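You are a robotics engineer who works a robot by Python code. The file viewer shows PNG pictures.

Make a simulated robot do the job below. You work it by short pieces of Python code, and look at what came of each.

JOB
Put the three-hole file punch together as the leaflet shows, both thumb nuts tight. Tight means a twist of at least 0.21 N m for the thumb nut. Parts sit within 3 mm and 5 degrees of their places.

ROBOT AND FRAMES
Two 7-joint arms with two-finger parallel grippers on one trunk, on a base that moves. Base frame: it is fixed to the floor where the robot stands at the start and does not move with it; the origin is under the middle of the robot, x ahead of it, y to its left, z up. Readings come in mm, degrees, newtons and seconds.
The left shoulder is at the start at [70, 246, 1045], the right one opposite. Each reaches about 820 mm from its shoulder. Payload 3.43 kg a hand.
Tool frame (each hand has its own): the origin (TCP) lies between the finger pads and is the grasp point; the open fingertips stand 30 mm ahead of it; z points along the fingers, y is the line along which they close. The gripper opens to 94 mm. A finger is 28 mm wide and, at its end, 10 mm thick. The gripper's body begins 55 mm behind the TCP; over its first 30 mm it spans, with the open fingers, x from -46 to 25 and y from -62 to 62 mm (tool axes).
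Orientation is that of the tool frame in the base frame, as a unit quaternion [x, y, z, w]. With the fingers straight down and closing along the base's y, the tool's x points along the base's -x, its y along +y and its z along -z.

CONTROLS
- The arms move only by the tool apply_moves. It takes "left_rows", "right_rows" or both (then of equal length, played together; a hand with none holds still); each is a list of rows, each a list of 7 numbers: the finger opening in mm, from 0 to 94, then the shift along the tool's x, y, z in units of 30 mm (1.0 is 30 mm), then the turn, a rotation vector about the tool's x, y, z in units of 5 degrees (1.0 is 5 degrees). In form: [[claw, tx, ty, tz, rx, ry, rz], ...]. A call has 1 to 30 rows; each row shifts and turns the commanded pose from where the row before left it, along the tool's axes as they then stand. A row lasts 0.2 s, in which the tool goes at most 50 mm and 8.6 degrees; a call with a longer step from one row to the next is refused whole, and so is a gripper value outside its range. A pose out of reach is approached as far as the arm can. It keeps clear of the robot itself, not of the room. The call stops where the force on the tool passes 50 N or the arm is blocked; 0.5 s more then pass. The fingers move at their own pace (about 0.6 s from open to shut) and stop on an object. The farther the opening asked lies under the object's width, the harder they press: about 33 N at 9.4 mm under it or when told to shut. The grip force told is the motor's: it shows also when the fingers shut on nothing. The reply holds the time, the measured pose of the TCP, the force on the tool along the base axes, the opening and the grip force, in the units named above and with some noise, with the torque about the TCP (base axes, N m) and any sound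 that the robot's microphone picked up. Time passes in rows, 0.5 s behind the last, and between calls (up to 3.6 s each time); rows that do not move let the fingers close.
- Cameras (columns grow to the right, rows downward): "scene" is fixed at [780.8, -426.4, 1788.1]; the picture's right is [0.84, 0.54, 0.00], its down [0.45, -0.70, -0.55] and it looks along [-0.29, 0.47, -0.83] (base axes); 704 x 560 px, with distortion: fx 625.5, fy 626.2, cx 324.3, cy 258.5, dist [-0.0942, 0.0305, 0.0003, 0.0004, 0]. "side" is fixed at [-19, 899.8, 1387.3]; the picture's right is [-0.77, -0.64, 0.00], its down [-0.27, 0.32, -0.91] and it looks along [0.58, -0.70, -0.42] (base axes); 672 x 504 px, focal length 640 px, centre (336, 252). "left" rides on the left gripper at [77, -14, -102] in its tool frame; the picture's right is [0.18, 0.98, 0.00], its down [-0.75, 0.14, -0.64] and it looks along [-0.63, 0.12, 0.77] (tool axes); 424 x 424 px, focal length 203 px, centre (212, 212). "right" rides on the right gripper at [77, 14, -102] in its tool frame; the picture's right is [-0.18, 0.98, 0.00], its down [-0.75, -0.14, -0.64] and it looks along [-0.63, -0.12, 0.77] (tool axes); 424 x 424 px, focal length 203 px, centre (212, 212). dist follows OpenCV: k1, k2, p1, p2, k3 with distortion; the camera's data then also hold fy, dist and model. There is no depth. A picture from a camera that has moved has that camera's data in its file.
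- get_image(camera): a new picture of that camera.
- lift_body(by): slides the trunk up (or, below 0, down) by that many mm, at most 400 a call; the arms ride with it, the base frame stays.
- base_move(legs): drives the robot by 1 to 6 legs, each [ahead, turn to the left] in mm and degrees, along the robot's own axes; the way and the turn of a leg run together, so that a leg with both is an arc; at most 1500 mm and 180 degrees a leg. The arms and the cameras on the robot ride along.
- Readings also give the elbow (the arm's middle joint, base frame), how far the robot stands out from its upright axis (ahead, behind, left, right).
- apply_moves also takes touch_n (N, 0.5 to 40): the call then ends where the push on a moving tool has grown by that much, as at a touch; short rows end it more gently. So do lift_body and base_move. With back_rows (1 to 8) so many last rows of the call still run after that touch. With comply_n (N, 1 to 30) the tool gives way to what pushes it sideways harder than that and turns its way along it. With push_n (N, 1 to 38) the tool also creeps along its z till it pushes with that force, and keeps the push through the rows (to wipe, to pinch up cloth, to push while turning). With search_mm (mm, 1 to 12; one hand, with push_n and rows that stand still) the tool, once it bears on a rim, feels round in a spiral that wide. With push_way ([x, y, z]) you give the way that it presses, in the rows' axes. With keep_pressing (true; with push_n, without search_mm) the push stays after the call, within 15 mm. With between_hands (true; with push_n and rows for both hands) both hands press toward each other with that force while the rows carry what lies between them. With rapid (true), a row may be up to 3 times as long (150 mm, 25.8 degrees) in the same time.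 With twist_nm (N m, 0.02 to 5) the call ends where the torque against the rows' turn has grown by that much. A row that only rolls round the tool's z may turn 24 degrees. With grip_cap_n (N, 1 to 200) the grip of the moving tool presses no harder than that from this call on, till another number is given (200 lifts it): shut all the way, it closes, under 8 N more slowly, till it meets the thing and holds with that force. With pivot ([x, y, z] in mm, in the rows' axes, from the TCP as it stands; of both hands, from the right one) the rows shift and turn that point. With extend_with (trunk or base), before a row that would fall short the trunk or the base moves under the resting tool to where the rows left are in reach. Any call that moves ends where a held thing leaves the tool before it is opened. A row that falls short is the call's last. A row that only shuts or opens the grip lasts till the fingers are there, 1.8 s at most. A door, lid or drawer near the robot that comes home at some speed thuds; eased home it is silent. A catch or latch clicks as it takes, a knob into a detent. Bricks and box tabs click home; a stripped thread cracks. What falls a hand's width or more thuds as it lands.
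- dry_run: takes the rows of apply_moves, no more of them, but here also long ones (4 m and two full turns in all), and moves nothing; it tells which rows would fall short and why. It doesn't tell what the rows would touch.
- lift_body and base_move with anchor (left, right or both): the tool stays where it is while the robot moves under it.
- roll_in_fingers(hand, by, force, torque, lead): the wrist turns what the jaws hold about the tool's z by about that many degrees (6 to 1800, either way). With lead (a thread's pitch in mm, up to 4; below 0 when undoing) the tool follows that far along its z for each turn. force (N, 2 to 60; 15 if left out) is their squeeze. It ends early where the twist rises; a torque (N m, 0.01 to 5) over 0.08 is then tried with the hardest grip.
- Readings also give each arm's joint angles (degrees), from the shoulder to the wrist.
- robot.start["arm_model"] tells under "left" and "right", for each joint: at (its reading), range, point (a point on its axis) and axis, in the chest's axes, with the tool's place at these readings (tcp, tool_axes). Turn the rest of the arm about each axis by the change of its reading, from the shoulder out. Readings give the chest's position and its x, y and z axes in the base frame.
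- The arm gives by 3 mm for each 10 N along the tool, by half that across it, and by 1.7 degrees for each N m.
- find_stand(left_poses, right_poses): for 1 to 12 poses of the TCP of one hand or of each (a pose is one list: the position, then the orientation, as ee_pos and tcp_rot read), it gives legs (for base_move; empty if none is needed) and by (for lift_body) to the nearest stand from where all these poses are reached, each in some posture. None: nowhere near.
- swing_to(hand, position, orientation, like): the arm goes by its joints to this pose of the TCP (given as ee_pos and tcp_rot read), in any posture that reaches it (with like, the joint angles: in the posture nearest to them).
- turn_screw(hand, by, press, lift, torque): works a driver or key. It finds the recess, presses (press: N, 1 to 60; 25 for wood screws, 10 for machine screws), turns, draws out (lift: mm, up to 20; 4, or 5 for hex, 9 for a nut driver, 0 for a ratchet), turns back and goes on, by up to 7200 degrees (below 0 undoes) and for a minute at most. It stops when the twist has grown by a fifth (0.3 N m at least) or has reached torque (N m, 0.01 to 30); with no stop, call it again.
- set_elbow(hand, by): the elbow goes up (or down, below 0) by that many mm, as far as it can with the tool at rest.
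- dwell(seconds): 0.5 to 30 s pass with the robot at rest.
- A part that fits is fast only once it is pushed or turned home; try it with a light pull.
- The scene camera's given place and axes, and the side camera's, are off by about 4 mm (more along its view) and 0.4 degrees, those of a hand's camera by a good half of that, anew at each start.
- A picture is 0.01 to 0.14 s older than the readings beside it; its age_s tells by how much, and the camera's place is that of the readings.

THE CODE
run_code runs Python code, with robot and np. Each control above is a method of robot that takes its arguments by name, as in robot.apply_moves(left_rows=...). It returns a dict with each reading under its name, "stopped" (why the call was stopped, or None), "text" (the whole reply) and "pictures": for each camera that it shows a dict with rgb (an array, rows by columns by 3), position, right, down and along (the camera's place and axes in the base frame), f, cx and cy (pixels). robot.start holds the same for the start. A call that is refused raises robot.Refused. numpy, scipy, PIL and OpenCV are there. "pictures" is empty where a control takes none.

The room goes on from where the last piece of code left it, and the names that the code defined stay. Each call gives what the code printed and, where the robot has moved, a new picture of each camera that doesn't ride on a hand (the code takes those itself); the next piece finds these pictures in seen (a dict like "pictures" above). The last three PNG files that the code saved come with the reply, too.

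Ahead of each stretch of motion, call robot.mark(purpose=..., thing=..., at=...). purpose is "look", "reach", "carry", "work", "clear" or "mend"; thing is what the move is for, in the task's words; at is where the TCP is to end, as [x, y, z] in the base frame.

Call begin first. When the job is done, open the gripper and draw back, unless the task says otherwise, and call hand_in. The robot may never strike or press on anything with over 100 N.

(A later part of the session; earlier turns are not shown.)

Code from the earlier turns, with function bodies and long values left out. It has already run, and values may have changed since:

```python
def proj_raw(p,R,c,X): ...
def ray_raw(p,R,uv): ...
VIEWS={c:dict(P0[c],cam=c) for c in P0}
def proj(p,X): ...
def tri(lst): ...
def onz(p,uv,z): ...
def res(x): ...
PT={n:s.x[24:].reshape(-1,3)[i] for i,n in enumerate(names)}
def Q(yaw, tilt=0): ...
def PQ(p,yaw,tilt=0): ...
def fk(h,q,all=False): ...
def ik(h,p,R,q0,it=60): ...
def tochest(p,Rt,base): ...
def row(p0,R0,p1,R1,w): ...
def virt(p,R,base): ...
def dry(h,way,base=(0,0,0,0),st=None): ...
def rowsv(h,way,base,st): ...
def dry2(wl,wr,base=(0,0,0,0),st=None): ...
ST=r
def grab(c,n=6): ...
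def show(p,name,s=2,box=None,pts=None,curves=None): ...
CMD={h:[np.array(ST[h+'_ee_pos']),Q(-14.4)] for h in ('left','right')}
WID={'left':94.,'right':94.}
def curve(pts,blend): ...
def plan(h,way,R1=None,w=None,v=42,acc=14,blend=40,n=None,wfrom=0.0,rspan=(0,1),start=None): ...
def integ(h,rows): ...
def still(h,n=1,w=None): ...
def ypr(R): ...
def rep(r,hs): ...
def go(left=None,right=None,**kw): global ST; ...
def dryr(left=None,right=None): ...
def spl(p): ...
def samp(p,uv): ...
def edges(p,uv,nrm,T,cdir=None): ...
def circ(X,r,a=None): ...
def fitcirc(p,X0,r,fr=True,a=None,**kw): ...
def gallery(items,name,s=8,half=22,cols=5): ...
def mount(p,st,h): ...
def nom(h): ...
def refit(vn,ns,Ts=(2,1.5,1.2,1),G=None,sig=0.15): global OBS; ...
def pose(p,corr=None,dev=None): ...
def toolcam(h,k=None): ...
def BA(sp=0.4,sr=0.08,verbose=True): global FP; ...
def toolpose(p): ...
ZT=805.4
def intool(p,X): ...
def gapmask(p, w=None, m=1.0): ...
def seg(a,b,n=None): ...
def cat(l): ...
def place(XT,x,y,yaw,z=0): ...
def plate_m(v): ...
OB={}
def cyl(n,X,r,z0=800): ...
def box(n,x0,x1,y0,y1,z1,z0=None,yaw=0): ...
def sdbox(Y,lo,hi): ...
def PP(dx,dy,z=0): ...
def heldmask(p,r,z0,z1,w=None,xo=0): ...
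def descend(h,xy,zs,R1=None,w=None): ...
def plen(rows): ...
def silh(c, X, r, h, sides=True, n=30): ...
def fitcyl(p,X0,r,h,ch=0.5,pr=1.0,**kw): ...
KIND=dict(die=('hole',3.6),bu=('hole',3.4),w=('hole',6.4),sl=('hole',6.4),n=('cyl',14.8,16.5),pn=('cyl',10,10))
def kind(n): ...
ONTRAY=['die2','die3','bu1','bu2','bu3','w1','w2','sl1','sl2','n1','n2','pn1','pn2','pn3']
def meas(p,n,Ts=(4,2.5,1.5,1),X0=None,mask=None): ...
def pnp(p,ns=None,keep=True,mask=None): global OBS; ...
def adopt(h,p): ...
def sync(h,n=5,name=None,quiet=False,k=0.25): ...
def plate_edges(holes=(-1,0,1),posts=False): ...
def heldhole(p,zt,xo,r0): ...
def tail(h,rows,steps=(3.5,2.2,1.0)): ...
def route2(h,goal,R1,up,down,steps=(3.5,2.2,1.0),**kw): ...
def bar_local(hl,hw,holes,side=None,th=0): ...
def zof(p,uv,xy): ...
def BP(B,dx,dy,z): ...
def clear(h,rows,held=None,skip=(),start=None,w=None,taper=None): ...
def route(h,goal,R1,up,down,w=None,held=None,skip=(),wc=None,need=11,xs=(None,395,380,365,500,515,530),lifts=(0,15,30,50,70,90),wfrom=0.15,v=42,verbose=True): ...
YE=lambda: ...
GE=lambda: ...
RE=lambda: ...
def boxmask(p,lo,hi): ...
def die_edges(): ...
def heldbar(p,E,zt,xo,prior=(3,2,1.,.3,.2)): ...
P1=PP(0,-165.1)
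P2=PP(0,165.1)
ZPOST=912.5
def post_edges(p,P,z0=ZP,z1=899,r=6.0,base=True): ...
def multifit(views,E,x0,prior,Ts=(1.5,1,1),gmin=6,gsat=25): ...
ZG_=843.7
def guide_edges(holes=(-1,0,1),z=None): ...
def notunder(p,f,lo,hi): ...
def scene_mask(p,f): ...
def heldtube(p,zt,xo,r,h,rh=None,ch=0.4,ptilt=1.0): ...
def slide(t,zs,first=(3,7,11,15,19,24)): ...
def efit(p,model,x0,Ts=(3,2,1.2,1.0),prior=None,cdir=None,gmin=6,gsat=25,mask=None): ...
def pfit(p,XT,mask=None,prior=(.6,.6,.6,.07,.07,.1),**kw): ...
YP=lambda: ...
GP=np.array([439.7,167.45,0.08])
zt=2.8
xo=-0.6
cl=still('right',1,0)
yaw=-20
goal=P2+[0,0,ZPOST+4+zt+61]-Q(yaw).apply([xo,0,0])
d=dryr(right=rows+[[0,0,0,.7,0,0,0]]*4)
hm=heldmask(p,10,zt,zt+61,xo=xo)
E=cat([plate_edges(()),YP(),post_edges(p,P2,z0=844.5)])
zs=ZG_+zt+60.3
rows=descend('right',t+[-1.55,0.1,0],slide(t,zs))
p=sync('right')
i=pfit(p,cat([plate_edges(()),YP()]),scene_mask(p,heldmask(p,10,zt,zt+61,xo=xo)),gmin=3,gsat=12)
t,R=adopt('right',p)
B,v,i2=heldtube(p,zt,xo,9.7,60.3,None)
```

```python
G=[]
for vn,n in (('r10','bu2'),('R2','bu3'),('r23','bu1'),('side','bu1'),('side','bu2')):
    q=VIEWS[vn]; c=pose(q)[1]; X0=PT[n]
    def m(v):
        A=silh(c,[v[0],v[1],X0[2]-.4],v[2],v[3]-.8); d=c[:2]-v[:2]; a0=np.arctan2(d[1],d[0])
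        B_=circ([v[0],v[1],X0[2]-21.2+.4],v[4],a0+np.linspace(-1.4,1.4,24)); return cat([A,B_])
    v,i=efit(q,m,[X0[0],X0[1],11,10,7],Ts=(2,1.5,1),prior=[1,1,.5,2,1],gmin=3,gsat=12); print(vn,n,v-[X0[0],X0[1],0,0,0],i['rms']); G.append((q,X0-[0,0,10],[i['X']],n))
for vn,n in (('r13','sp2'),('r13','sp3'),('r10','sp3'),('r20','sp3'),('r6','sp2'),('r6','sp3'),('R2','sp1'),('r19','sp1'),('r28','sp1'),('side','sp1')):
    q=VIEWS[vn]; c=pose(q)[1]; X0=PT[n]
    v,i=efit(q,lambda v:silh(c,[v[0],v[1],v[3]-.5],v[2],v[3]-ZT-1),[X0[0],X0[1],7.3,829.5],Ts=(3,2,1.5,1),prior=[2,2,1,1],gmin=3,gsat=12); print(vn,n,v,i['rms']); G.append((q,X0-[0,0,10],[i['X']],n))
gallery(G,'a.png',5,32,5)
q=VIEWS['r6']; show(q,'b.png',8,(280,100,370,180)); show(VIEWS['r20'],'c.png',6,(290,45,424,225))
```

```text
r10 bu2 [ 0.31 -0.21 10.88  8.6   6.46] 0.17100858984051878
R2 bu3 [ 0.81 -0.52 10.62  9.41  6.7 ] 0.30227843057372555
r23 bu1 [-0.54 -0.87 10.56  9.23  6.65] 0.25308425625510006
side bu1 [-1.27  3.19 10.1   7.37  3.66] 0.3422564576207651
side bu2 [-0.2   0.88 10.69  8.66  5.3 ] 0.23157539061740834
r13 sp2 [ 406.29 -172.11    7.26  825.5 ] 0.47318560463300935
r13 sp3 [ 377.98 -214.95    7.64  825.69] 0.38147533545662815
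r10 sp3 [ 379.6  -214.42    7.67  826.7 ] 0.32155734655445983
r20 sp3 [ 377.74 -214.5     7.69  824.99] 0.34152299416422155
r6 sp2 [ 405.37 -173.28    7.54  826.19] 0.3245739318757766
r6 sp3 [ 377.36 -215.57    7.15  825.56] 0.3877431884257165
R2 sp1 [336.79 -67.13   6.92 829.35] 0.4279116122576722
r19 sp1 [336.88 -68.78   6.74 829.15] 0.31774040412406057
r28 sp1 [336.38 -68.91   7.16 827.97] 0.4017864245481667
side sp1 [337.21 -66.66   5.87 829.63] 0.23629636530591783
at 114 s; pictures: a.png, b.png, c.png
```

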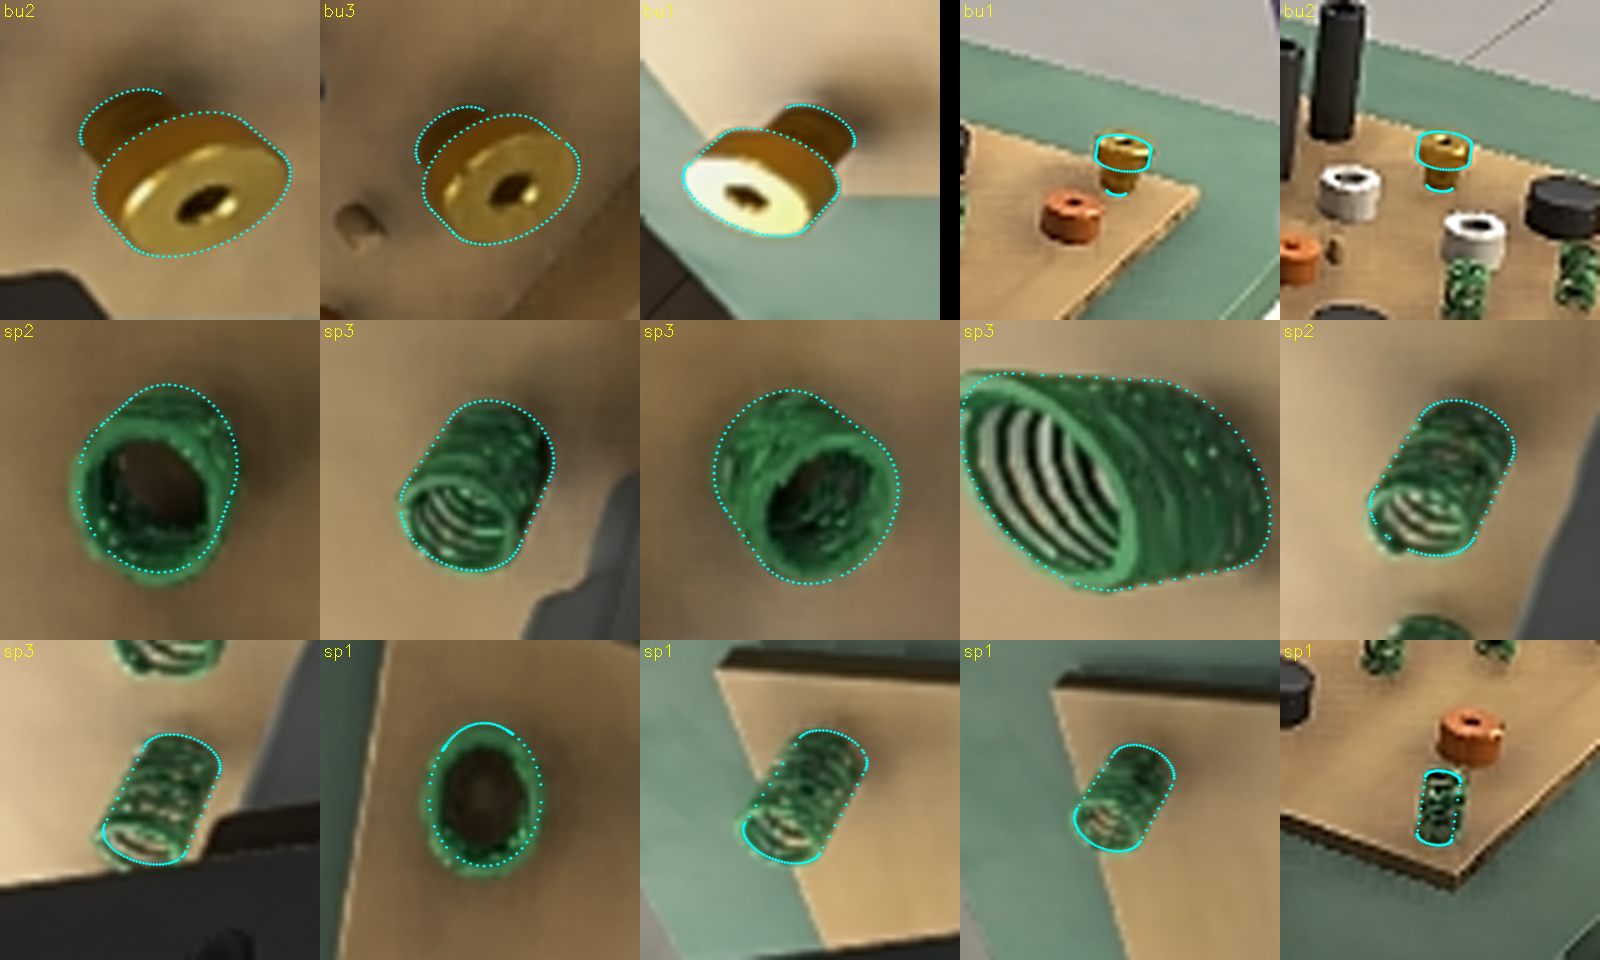

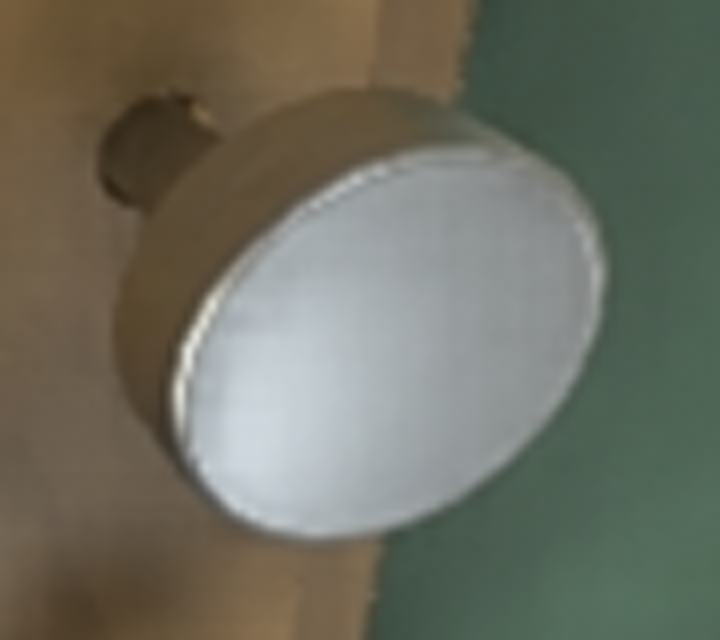

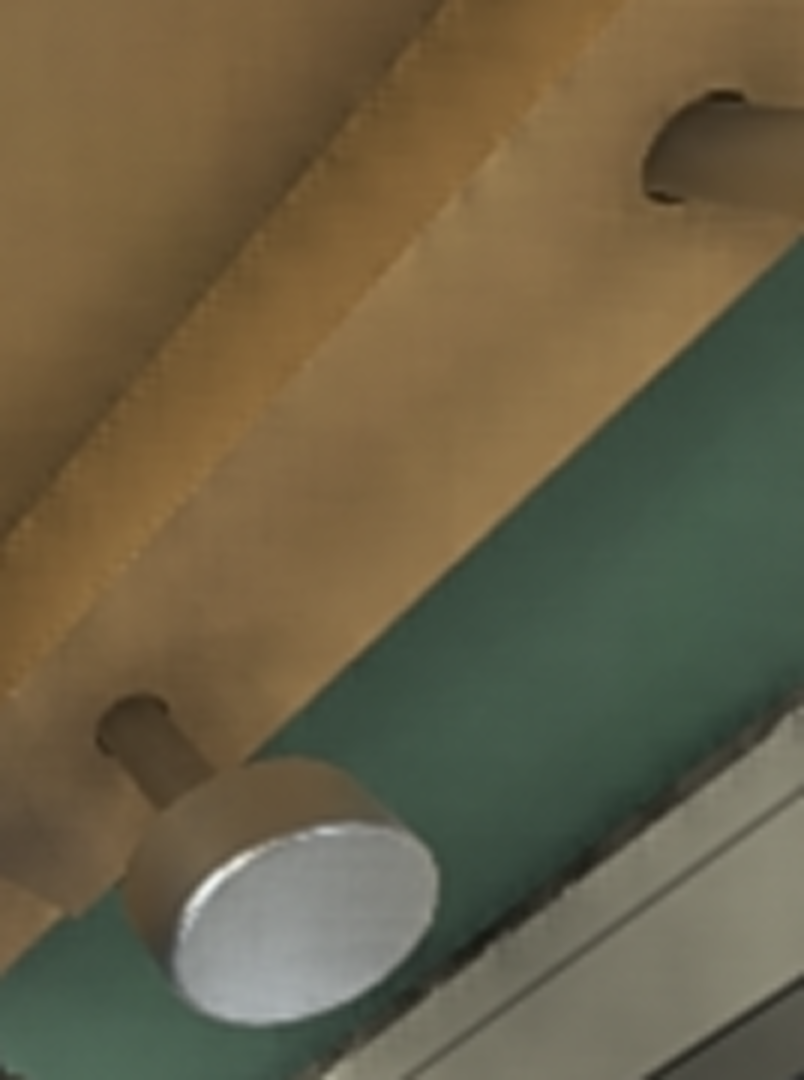

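```python
cyl('s_2',P2+[0,0,904.3],10,844); cyl('peg4',[527.3,-298.7,815],3)
WID['right']=33; yaw=-80; ZB=PT['bu3'][2]-7+30
rows=still('right',1)+route2('right',[*PT['bu3'][:2],ZB],Q(yaw),60,55,skip=('bu3',),xs=(None,380,500,515))
print(clear('right',rows,skip=('bu3',))); d=dryr(right=rows); print(d); assert 'every' in d
robot.mark(purpose='reach',thing='first bush',at=[478,-114,850])
r=go(right=rows)
p=sync('right'); cv_=pnp(p); X,r_,i,ok=meas(p,'bu3'); print(intool(p,X),intool(p,PT['bu3']),r_,i['rms'],i['n'])
show(p,'a.png',3,(0,0,424,280),curves=cv_,pts=[PT[n] for n in PT if n in OB])
```

```text
route 551 16 rows {'finger': (11.8, 'post2', 2), 'body': (57.3, 'pn1', 15), 'cam': (46.5, 'post1', 15)} [[438.0, 334.0, 968.0], [500.0, 2.0, 968.0], [478.0, -114.0, 905.0], [478.0, -114.0, 856.0]]
{'finger': (6.0, 's_2', 2), 'body': (42.1, 'pn1', 19), 'cam': (33.0, 'post1', 19)}
every row is in reach
t 118.1 stopped: None {}
  right pos [479.0, -113.1, 847.6] cmd [ 477.92 -113.8   849.67] yaw/tilt [-80.02   0.09  -0.07] F [-1.2, 0.3, -0.4] T [-0.03, -0.01, 0.0] w 33.1 g 0.0 q [ 107.   46.   66.   91.   73.   94. -102.]
  text: ["right joints allow a turn about the tool's z of: [280.0, -70.0]"]
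r32 fused [ 478.83 -112.88  848.35] [-79.96   0.11  -0.1 ] diff to cmd [ 0.91  0.93 -1.32] cam-read [-0.34  0.45  1.51]
 pnp dev [-0.42 -0.83  0.23 -0.    0.   -0.04] [('bu3', np.float64(4.0), [0.1, -0.1]), ('n1', np.float64(14.9), [-0.0, 0.0]), ('pn1', np.float64(10.0), [-0.1, 0.1])]
 true [ 478.35 -113.72  848.58] [-80.     0.11  -0.11]
[-0.13 -0.36 21.91] [ 0.04 -0.48 21.91] 3.9539610092606114 0.122623835454985 72
at 118 s; pictures: scene, side, a.png
```

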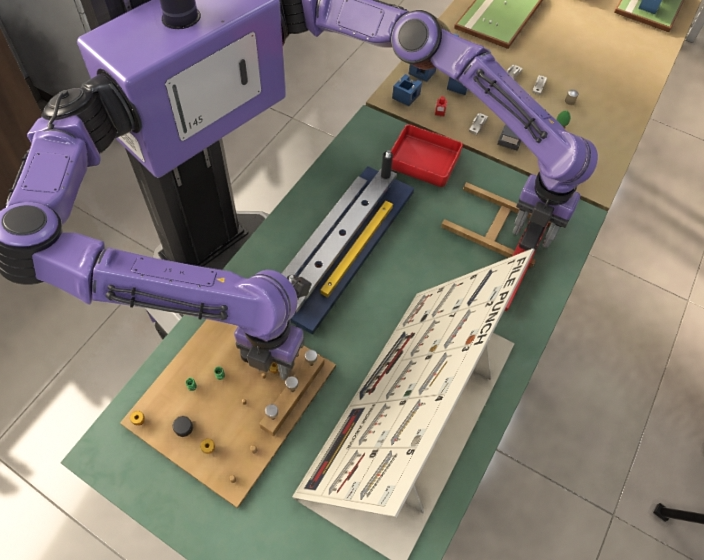

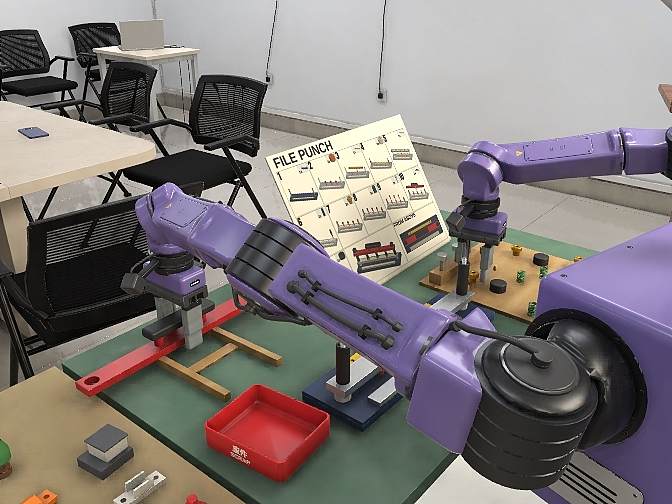

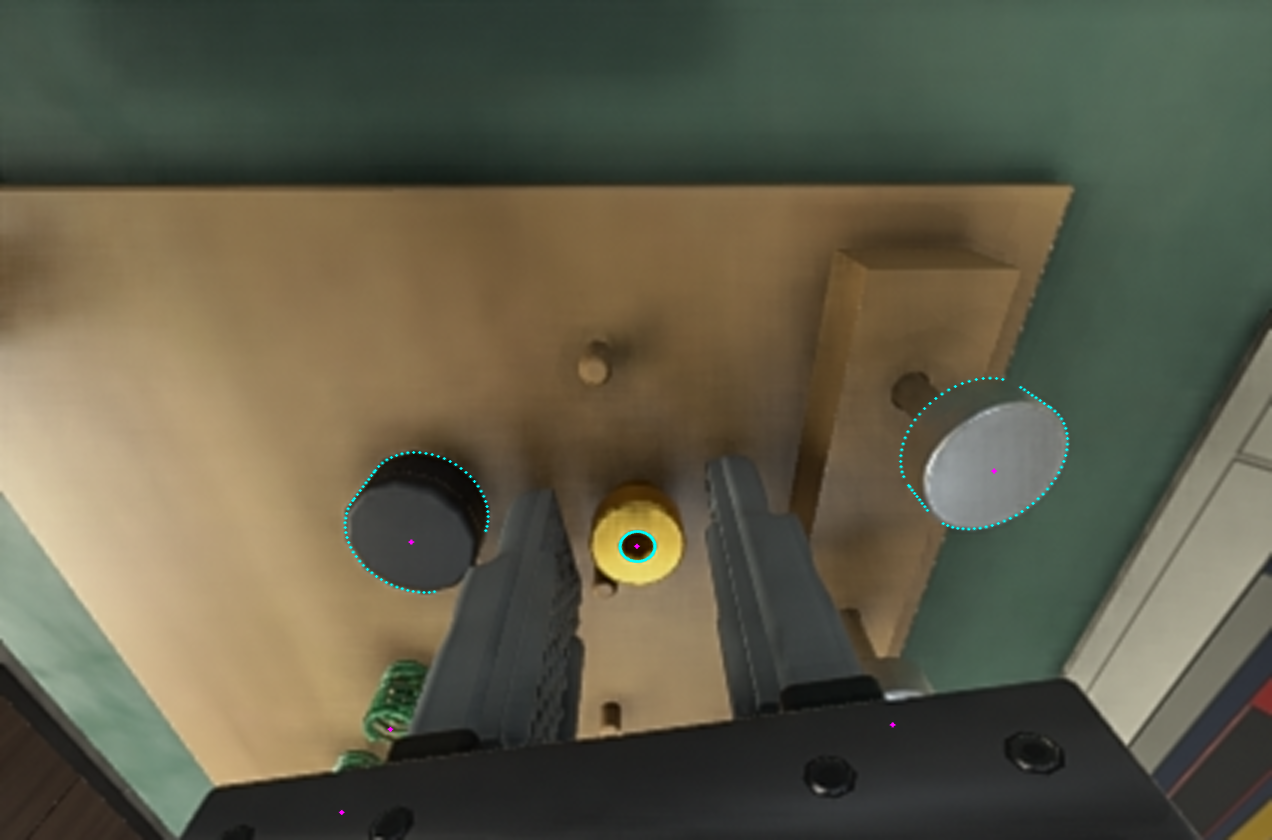

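```python
def GH(k,z=0): return BP(GP,0,k*83.05,z)
KIND['bu']=('hole',3.8)
def carry(goalxy,zbot,zt,hgt,rad,xo,yaw,up,down=24,thing='',skip=(),xs=(None,380,365,500,515),lifts=(0,15,30,50,70),zend=None,**kw):
    goal=np.r_[goalxy[:2],zbot+zt+hgt]-Q(yaw).apply([xo,0,0])
    cl=still('right',1,0); WID['right']=0
    rows=cl+route2('right',goal,Q(yaw),up,down,held=([xo-rad,-rad,zt],[xo+rad,rad,zt+hgt]),wc=2*rad,skip=skip,xs=xs,lifts=lifts)
    d=dryr(right=rows+[[0,0,0,.5,0,0,0]]); assert 'every' in d,d
    robot.mark(purpose='carry',thing=thing,at=[round(goal[0]),round(goal[1]),round(zend or goal[2])])
    return go(right=rows,**kw)
def guide_edges(holes=(-1,0,1)): return place(bar_local(182,17.12,[(k*83.05,7.27) for k in holes]),*GP,ZG_)
def sleeve_mask(p,f):
    c=pose(p)[1]
    def g(X,uv):
        ok=f(X,uv)
        for s in np.linspace(0.2,0.995,90):
            Z=c+(X-c)*s
            for P_ in (P1,P2): ok[(np.hypot(Z[:,0]-P_[0],Z[:,1]-P_[1])<11.5)&(Z[:,2]<914)&(Z[:,2]>843)]=0
        return ok
    return g
def look_guide(zt,hgt,rad,xo,holes,extra=[],m2=None):
    p=sync('right'); mk=sleeve_mask(p,scene_mask(p,m2(p) if m2 else heldmask(p,rad,zt,zt+hgt,xo=xo)))
    i=pfit(p,cat([guide_edges(holes),plate_edges(()),YP()]+extra),mk,gmin=3,gsat=12); t,R=adopt('right',p); print(' true',t,ypr(R)); return p,t,R,i
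def bushmask(p):
    a=heldmask(p,11,zt,zt+9,xo=xo); b=heldmask(p,7,zt,zt+21.2,xo=xo); return lambda X,uv:a(X,uv)*b(X,uv)
OB.pop('bu3'); ONTRAY.remove('bu3'); zt=21.9; xo=-0.1
r=carry(GH(-1),ZG_+5,zt,21.2,11,xo,-80,50,thing='first bush',zend=875,skip=('guide2',),grip_cap_n=20)
p,t,R,i=look_guide(zt,21.2,11,xo,(-1,0,1),m2=bushmask); Y,i2=heldhole(p,zt,xo,3.8)
print('axis',t+R.apply([Y[0],Y[1],zt+21]),GH(-1))
show(p,'a.png',3,(0,0,424,280),curves=[i['X'],i2['X']]); show(p,'b.png',8,(165,115,265,215))
```

```text
route 272 10 rows {'finger': (11.8, 's_1', 6), 'body': (51.3, 'pn1', 0), 'cam': (42.1, 'post1', 0), 'held': (13.3, 'peg1', 0)} [[478.0, -114.0, 899.0], [515.0, 2.0, 916.0], [440.0, 84.0, 916.0], [440.0, 84.0, 899.0]]
t 121.9 stopped: None {}
  right pos [440.4, 84.0, 890.6] cmd [439.8  84.5 891.8] yaw/tilt [-80.02   0.09  -0.07] F [0.4, 0.2, 0.8] T [-0.01, 0.01, 0.02] w 20.8 g 17.7 q [107.  29.  77. 102.  74.  99. -74.]
  text: ["right joints allow a turn about the tool's z of: [290.0, -90.0]"]
r33 fused [440.29  84.3  890.89] [-79.95   0.11  -0.06] diff to cmd [ 0.49 -0.19 -0.91] cam-read [-0.22  0.61  0.58]
 pfit dev [-0.22 -0.06 -0.27  0.    0.02  0.03] rms 0.27 379
 true [440.08  84.25 890.62] [-79.91   0.09  -0.06]
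 held [-0.16  0.04 21.9 ] 3.92 0.11 72
axis [440.21  84.06 847.72] [439.82  84.4    0.  ]
at 122 s; pictures: scene, side, a.png, b.png
```

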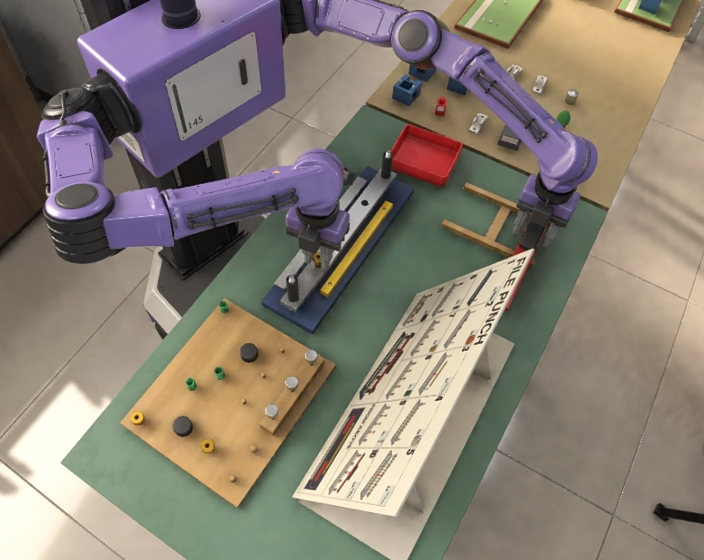

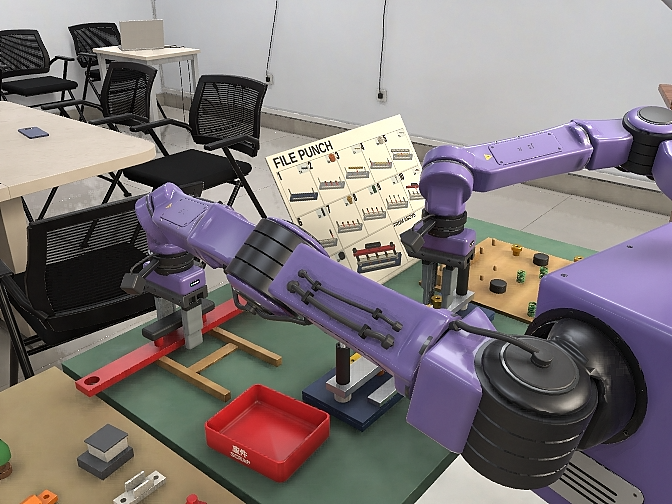

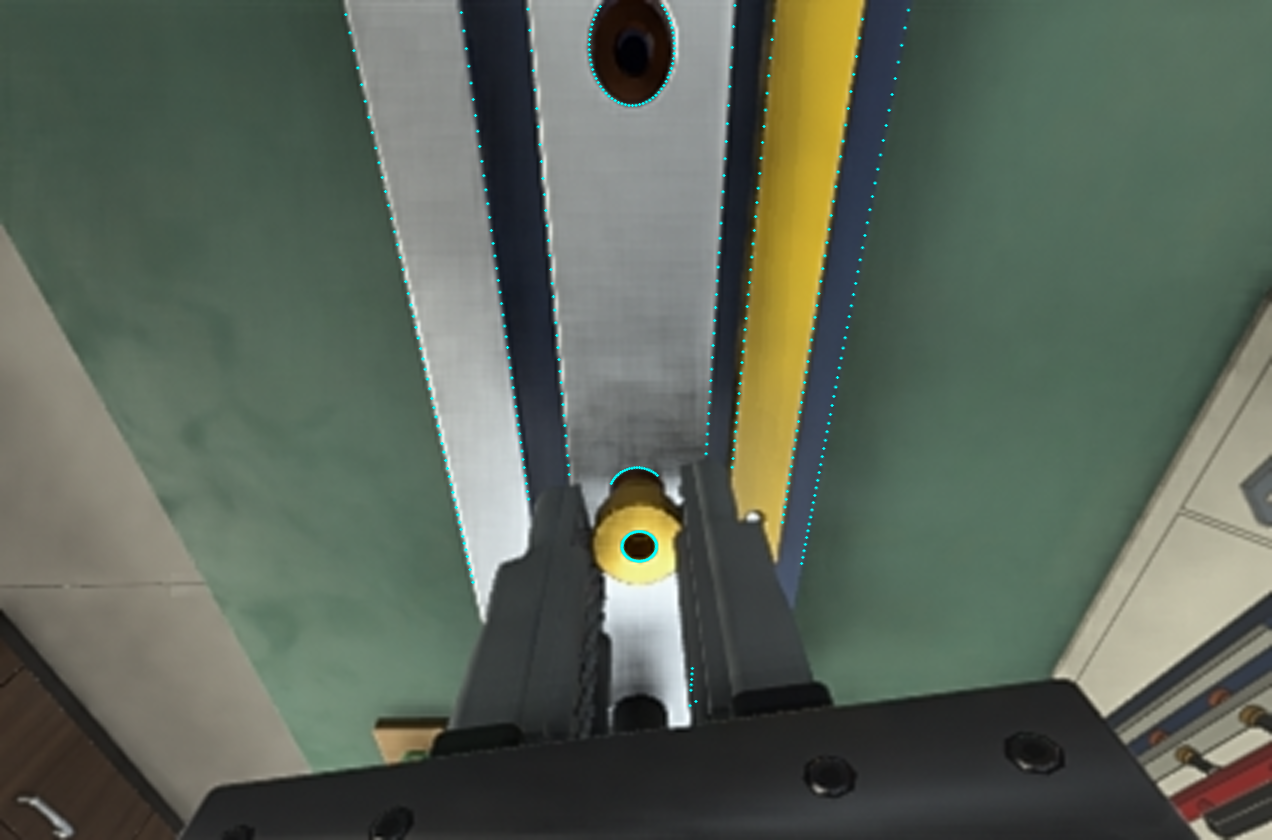

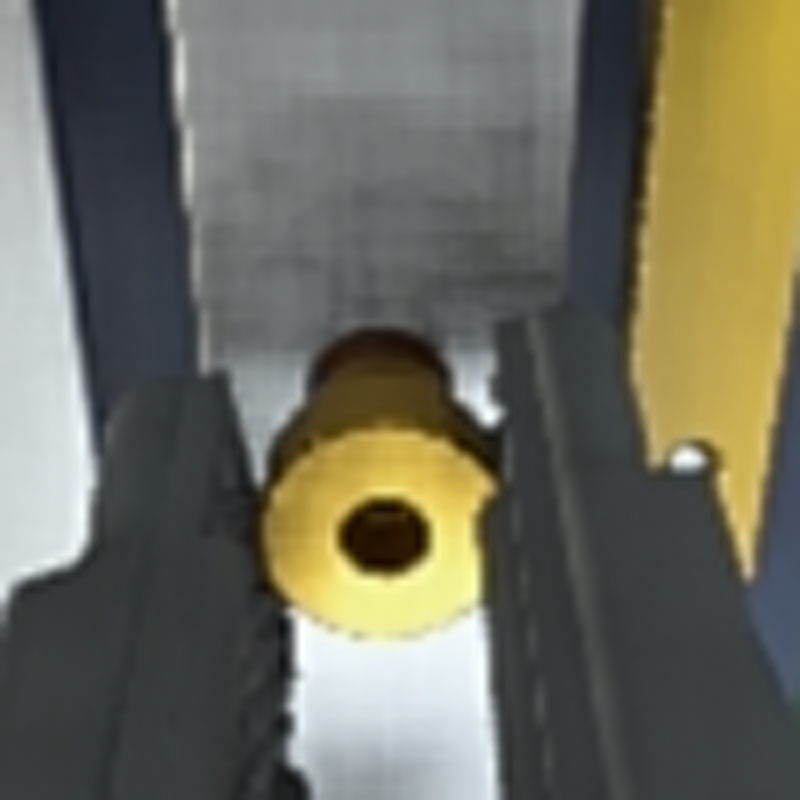

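```python
def insert(tgt,axis,zs,first,touch=5,gain=0.85):
    t=CMD['right'][0]; d=(np.array(tgt[:2])-np.array(axis[:2]))*gain
    zz=[t[2]-k for k in first]; n=int(max(0,zz[-1]-(zs+1))/4.5)+1
    zz+=list(np.linspace(zz[-1],zs+1,n+1)[1:])+[zs-1,zs-3,zs-4.5]
    r=go(right=descend('right',t[:2]+d,zz),touch_n=touch); print(' seat expected',round(zs,1)); return r
zs=ZG_+9+zt
r=insert(GH(-1),t+R.apply([Y[0],Y[1],zt+21]),zs,(1.5,3.5,5.5,8))
p,t,R,i=look_guide(zt,21.2,11,xo,(0,1),m2=bushmask); Y,i2=heldhole(p,zt,xo,3.8)
show(p,'b.png',8,(165,115,265,215))
```

```text
t 124.4 stopped: stopped in row 9 (right hand): the force on the tool changed by as much as was asked; the commanded pose now lies on the row's line, as far along as the tool got {}
  right pos [438.6, 84.2, 875.5] cmd [438.6  84.2 875.5] yaw/tilt [-80.02   0.09  -0.07] F [0.9, 0.1, 0.4] T [0.01, -0.02, -0.01] w 20.8 g 17.6 q [106.  29.  76. 102.  73.  98. -73.]
  text: ["right joints allow a turn about the tool's z of: [290.0, -100.0]", "stopped in row 9 (right hand): the force on the tool changed by as much as was asked; the commanded pose now lies on the row's line, as far along as the tool got"]
 seat expected 874.6
r34 fused [439.65  85.13 875.66] [-80.01   0.08  -0.07] diff to cmd [1.05 0.93 0.16] cam-read [2.11 1.86 0.32]
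 pfit dev [-0.01 -0.31  0.59 -0.01  0.01  0.08] rms 0.28 334
 true [439.73  84.8  876.27] [-79.93   0.07  -0.08]
 held [-0.15  0.05 21.9 ] 3.92 0.12 72
at 124 s; pictures: scene, side, b.png
```

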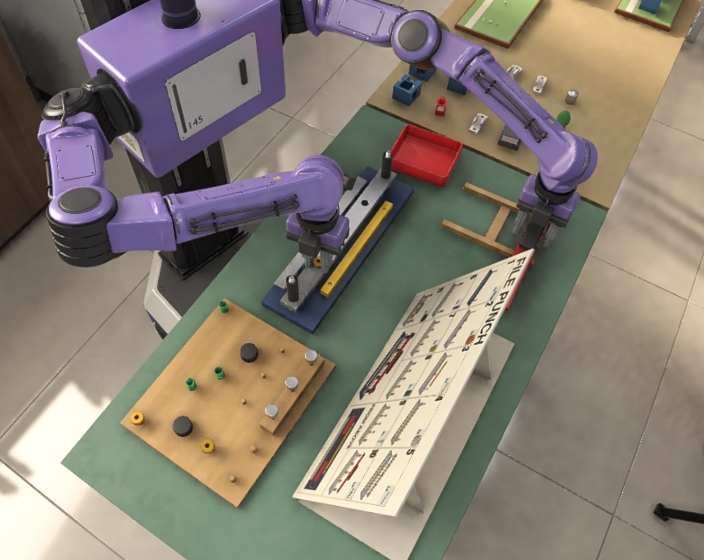

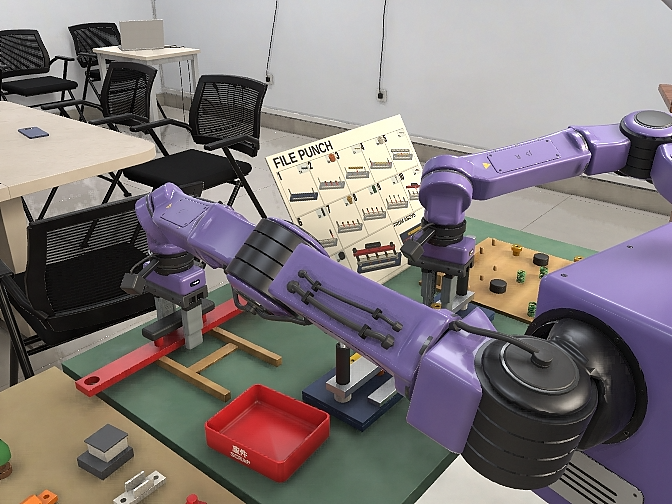

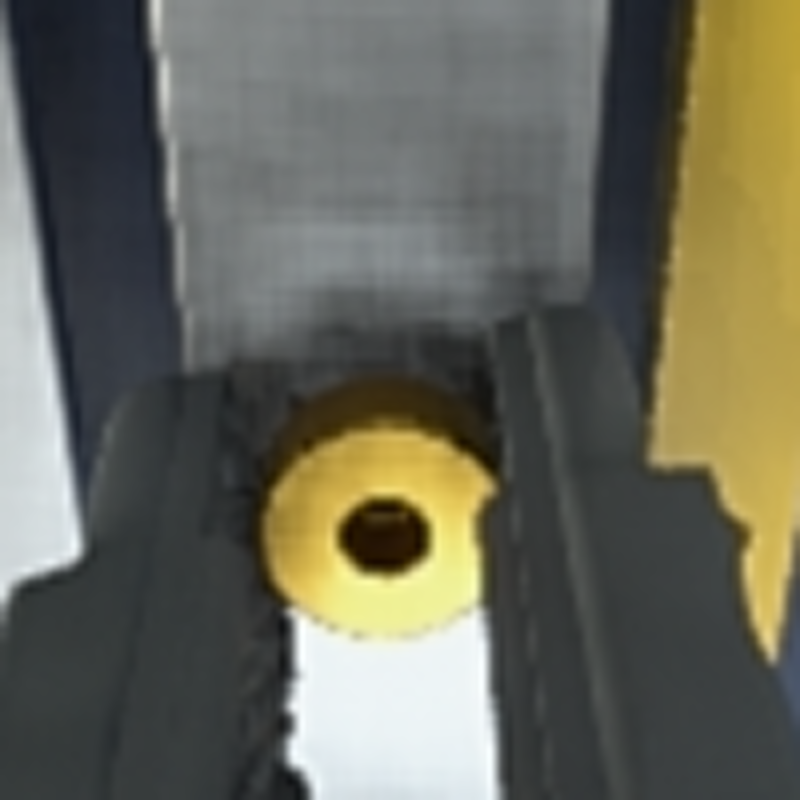

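```python
def reach(n,z,yaw,w,wrel,up,down,thing,skip=(),xs=(None,380,365,500,515),xy=None):
    WID['right']=wrel; xy=PT[n][:2] if xy is None else xy
    rows=still('right',1)+route2('right',[*xy,z],Q(yaw),up,down,w=w,skip=(n,)+tuple(skip),xs=xs)
    c=clear('right',rows,skip=(n,)+tuple(skip)); print(c); assert min(v[0] for v in c.values())>2.5
    d=dryr(right=rows); assert 'every' in d,d
    robot.mark(purpose='reach',thing=thing,at=[round(xy[0]),round(xy[1]),round(z)])
    r=go(right=rows); p=sync('right'); cv_=pnp(p)
    show(p,'a.png',3,(0,0,424,280),curves=cv_,pts=[PT[k] for k in PT if k in OB]); return p
cyl('b_1',GH(-1,853.8),11,844)
p=reach('bu2',ZB,-80,34,34,35,40,'second bush',skip=('guide2','b_1'))
X,r_,i,ok=meas(p,'bu2'); Y0=intool(p,X); print(Y0,r_,i['rms'],i['n'])
```

```text
route 450 14 rows {'finger': (11.3, 'post1', 3), 'body': (44.2, 'post1', 0), 'cam': (93.3, 'pn3', 13)} [[440.0, 85.0, 911.0], [515.0, 2.0, 941.0], [467.0, -282.0, 890.0], [467.0, -282.0, 856.0]]
{'finger': (11.3, 'post1', 4), 'body': (34.6, 'post1', 0), 'cam': (78.8, 'pn3', 17)}
t 128.6 stopped: None {}
  right pos [467.9, -282.2, 847.7] cmd [ 467.3  -282.22  849.67] yaw/tilt [-79.86   0.09  -0.07] F [-0.4, 0.0, -0.8] T [-0.02, 0.02, -0.03] w 34.2 g 0.1 q [ 107.   54.   63.   73.   74.   96. -128.]
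  text: ["right joints allow a turn about the tool's z of: [300.0, -40.0]"]
r35 fused [ 468.29 -281.76  847.95] [-79.85   0.07  -0.07] diff to cmd [ 0.99  0.46 -1.72] cam-read [0.78 0.88 0.5 ]
 pnp dev [-0.99 -0.19 -0.36  0.03 -0.07 -0.13] [('bu1', np.float64(3.6), [-0.3, -0.4]), ('bu2', np.float64(4.0), [-0.0, 0.3]), ('n2', np.float64(14.9), [0.2, 0.0])]
 true [ 467.26 -281.9   847.55] [-79.98   0.14  -0.04]
[-0.   -0.05 20.89] 4.018835995725363 0.1098912425974008 72
at 129 s; pictures: scene, side, a.png
```

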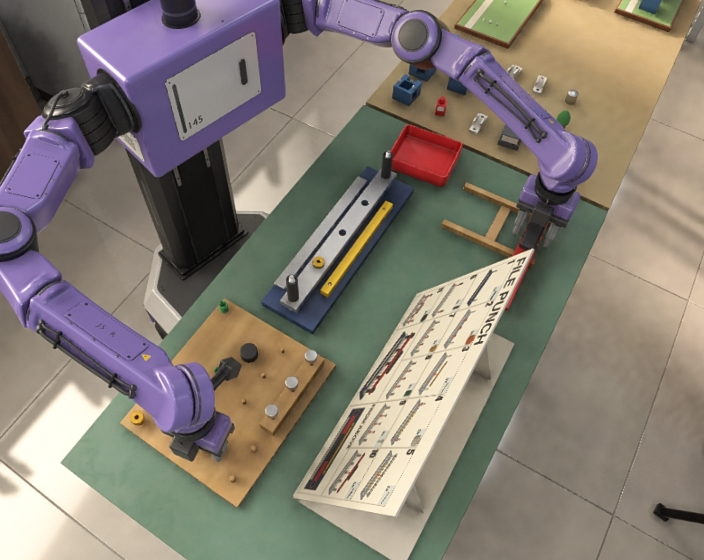

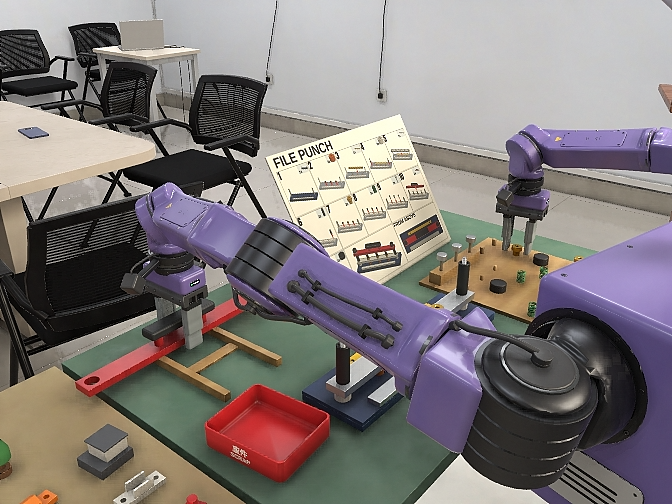

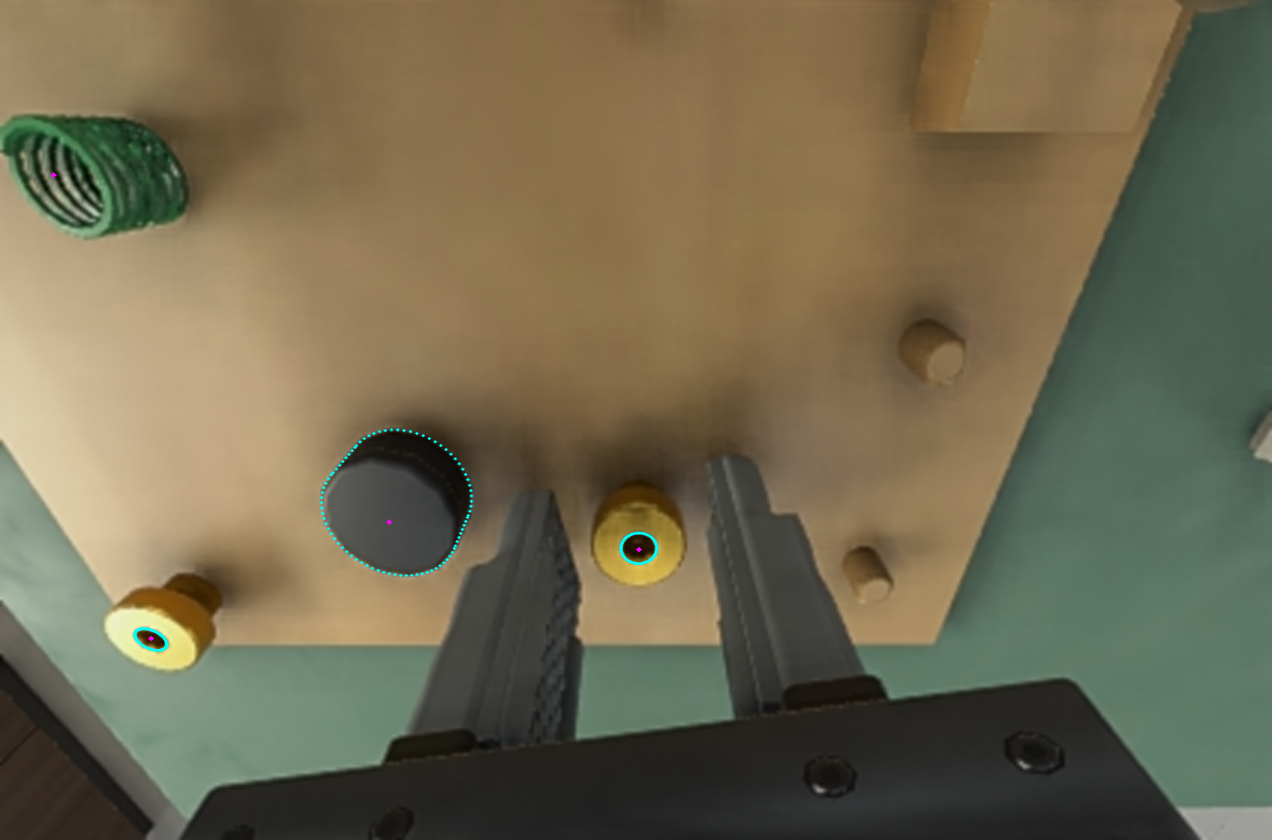

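```python
OB.pop('bu2'); ONTRAY.remove('bu2'); zt=Y0[2]; xo=Y0[0]
r=carry(GH(0),ZG_+5,zt,21.2,11,xo,-80,50,thing='second bush',zend=875,skip=('guide2',))
p,t,R,i=look_guide(zt,21.2,11,xo,(0,1),m2=bushmask); Y,i2=heldhole(p,zt,xo,3.8)
ax=t+R.apply([Y[0],Y[1],zt+21]); print('axis',ax,GH(0))
show(p,'a.png',3,(0,0,424,280),curves=[i['X'],i2['X']])
```

```text
route 509 15 rows {'finger': (13.9, 's_1', 8), 'body': (66.2, 'post1', 10), 'cam': (87.2, 'pn3', 0), 'held': (23.5, 'pn1', 7)} [[467.0, -282.0, 898.0], [500.0, 2.0, 930.0], [440.0, 167.0, 915.0], [440.0, 167.0, 897.0]]
t 133.4 stopped: None {}
  right pos [439.9, 165.6, 892.6] cmd [439.7  167.45 890.79] yaw/tilt [-79.86   0.09  -0.07] F [-0.2, -0.6, 0.2] T [-0.01, 0.03, 0.0] w 20.4 g 19.1 q [107.  16.  79.  96.  75.  99. -67.]
  text: ["right joints allow a turn about the tool's z of: [280.0, -100.0]"]
r36 fused [439.76 166.21 893.  ] [-79.88   0.1   -0.03] diff to cmd [ 0.06 -1.25  2.21] cam-read [-0.28  1.21  0.8 ]
 pfit dev [ 0.11 -0.14 -0.26  0.    0.04 -0.03] rms 0.27 387
 true [439.77 166.07 892.74] [-79.91   0.07  -0.03]
 held [-0.23  0.09 20.89] 3.91 0.13 70
axis [439.94 165.83 850.85] [439.7  167.45   0.  ]
at 133 s; pictures: scene, side, a.png
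```

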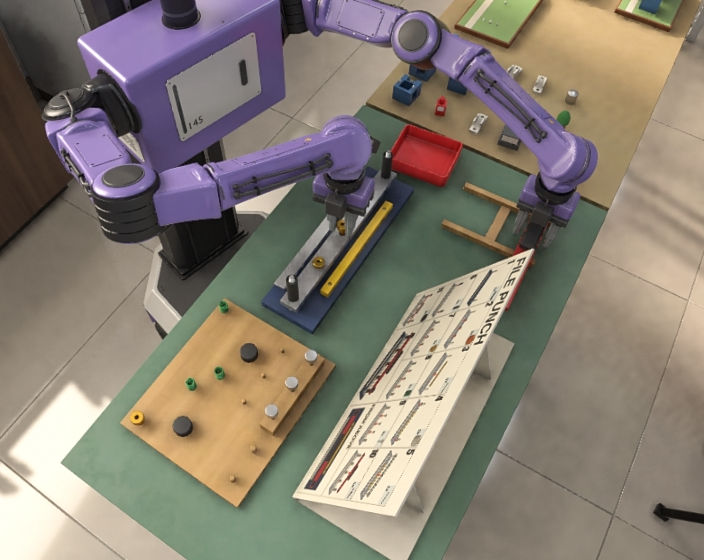

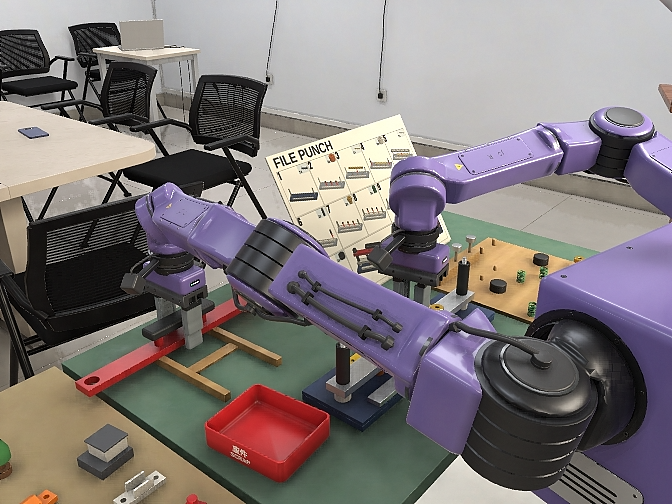

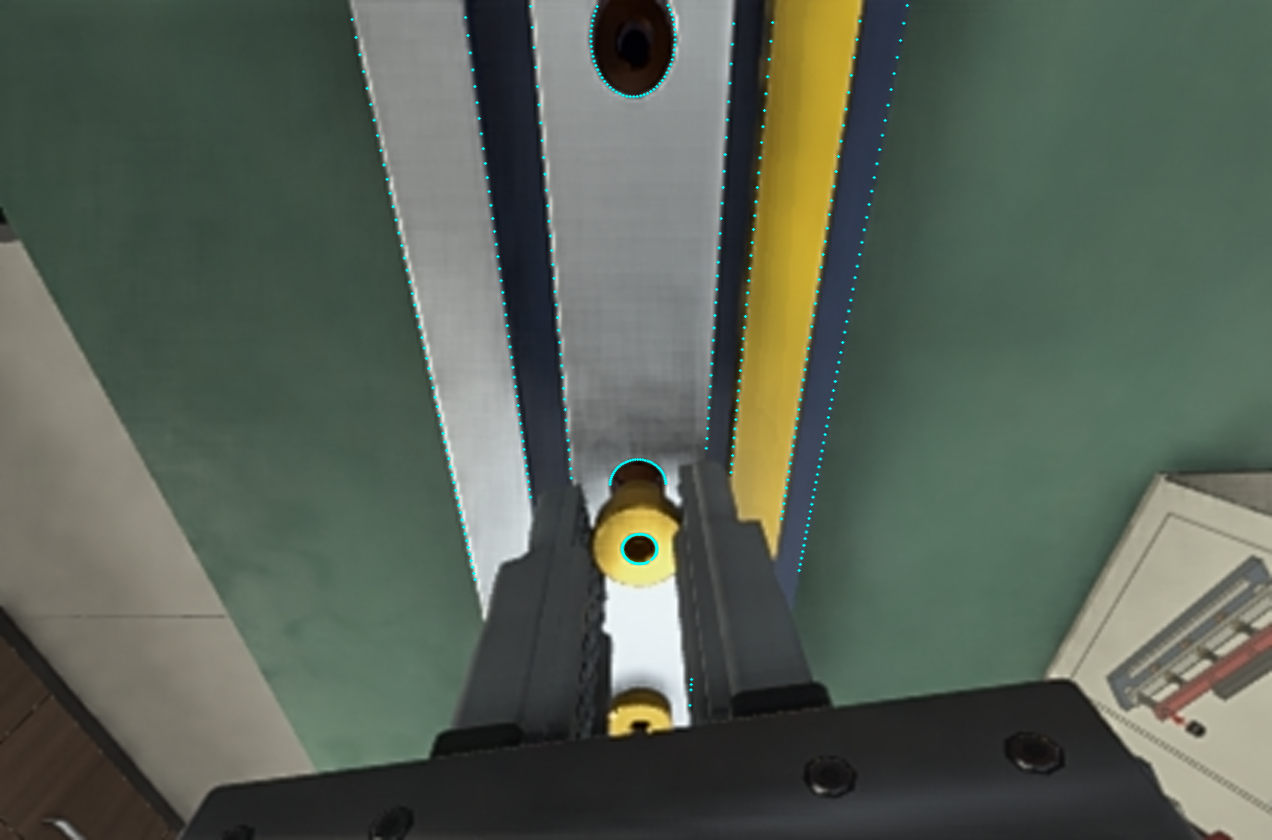

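```python
zs=ZG_+10+zt
r=insert(GH(0),ax,zs,(2,4.5,6.5,8.5,11))
p,t,R,i=look_guide(zt,21.2,11,xo,(1,),m2=bushmask); Y,i2=heldhole(p,zt,xo,3.8)
show(p,'b.png',8,(165,115,265,215))
```

```text
t 135.9 stopped: stopped in row 10 (right hand): the force on the tool changed by as much as was asked; the commanded pose now lies on the row's line, as far along as the tool got {}
  right pos [438.4, 168.7, 875.1] cmd [438.4 168.7 875.1] yaw/tilt [-79.86   0.01  -0.16] F [0.1, -1.0, -0.1] T [-0.01, -0.01, 0.0] w 20.4 g 19.2 q [105.  16.  78.  96.  74.  97. -66.]
  text: ["right joints allow a turn about the tool's z of: [280.0, -100.0]", "stopped in row 10 (right hand): the force on the tool changed by as much as was asked; the commanded pose now lies on the row's line, as far along as the tool got"]
 seat expected 874.6
r37 fused [439.33 168.02 875.09] [-79.89   0.05  -0.07] diff to cmd [ 0.93 -0.68 -0.01] cam-read [ 1.85 -1.36 -0.02]
 pfit dev [ 0.28  0.25  1.04 -0.    0.04  0.  ] rms 0.31 333
 true [439.53 168.27 876.14] [-79.89   0.01  -0.07]
 held [-0.23  0.08 20.89] 3.9 0.15 70
at 136 s; pictures: scene, side, b.png
```

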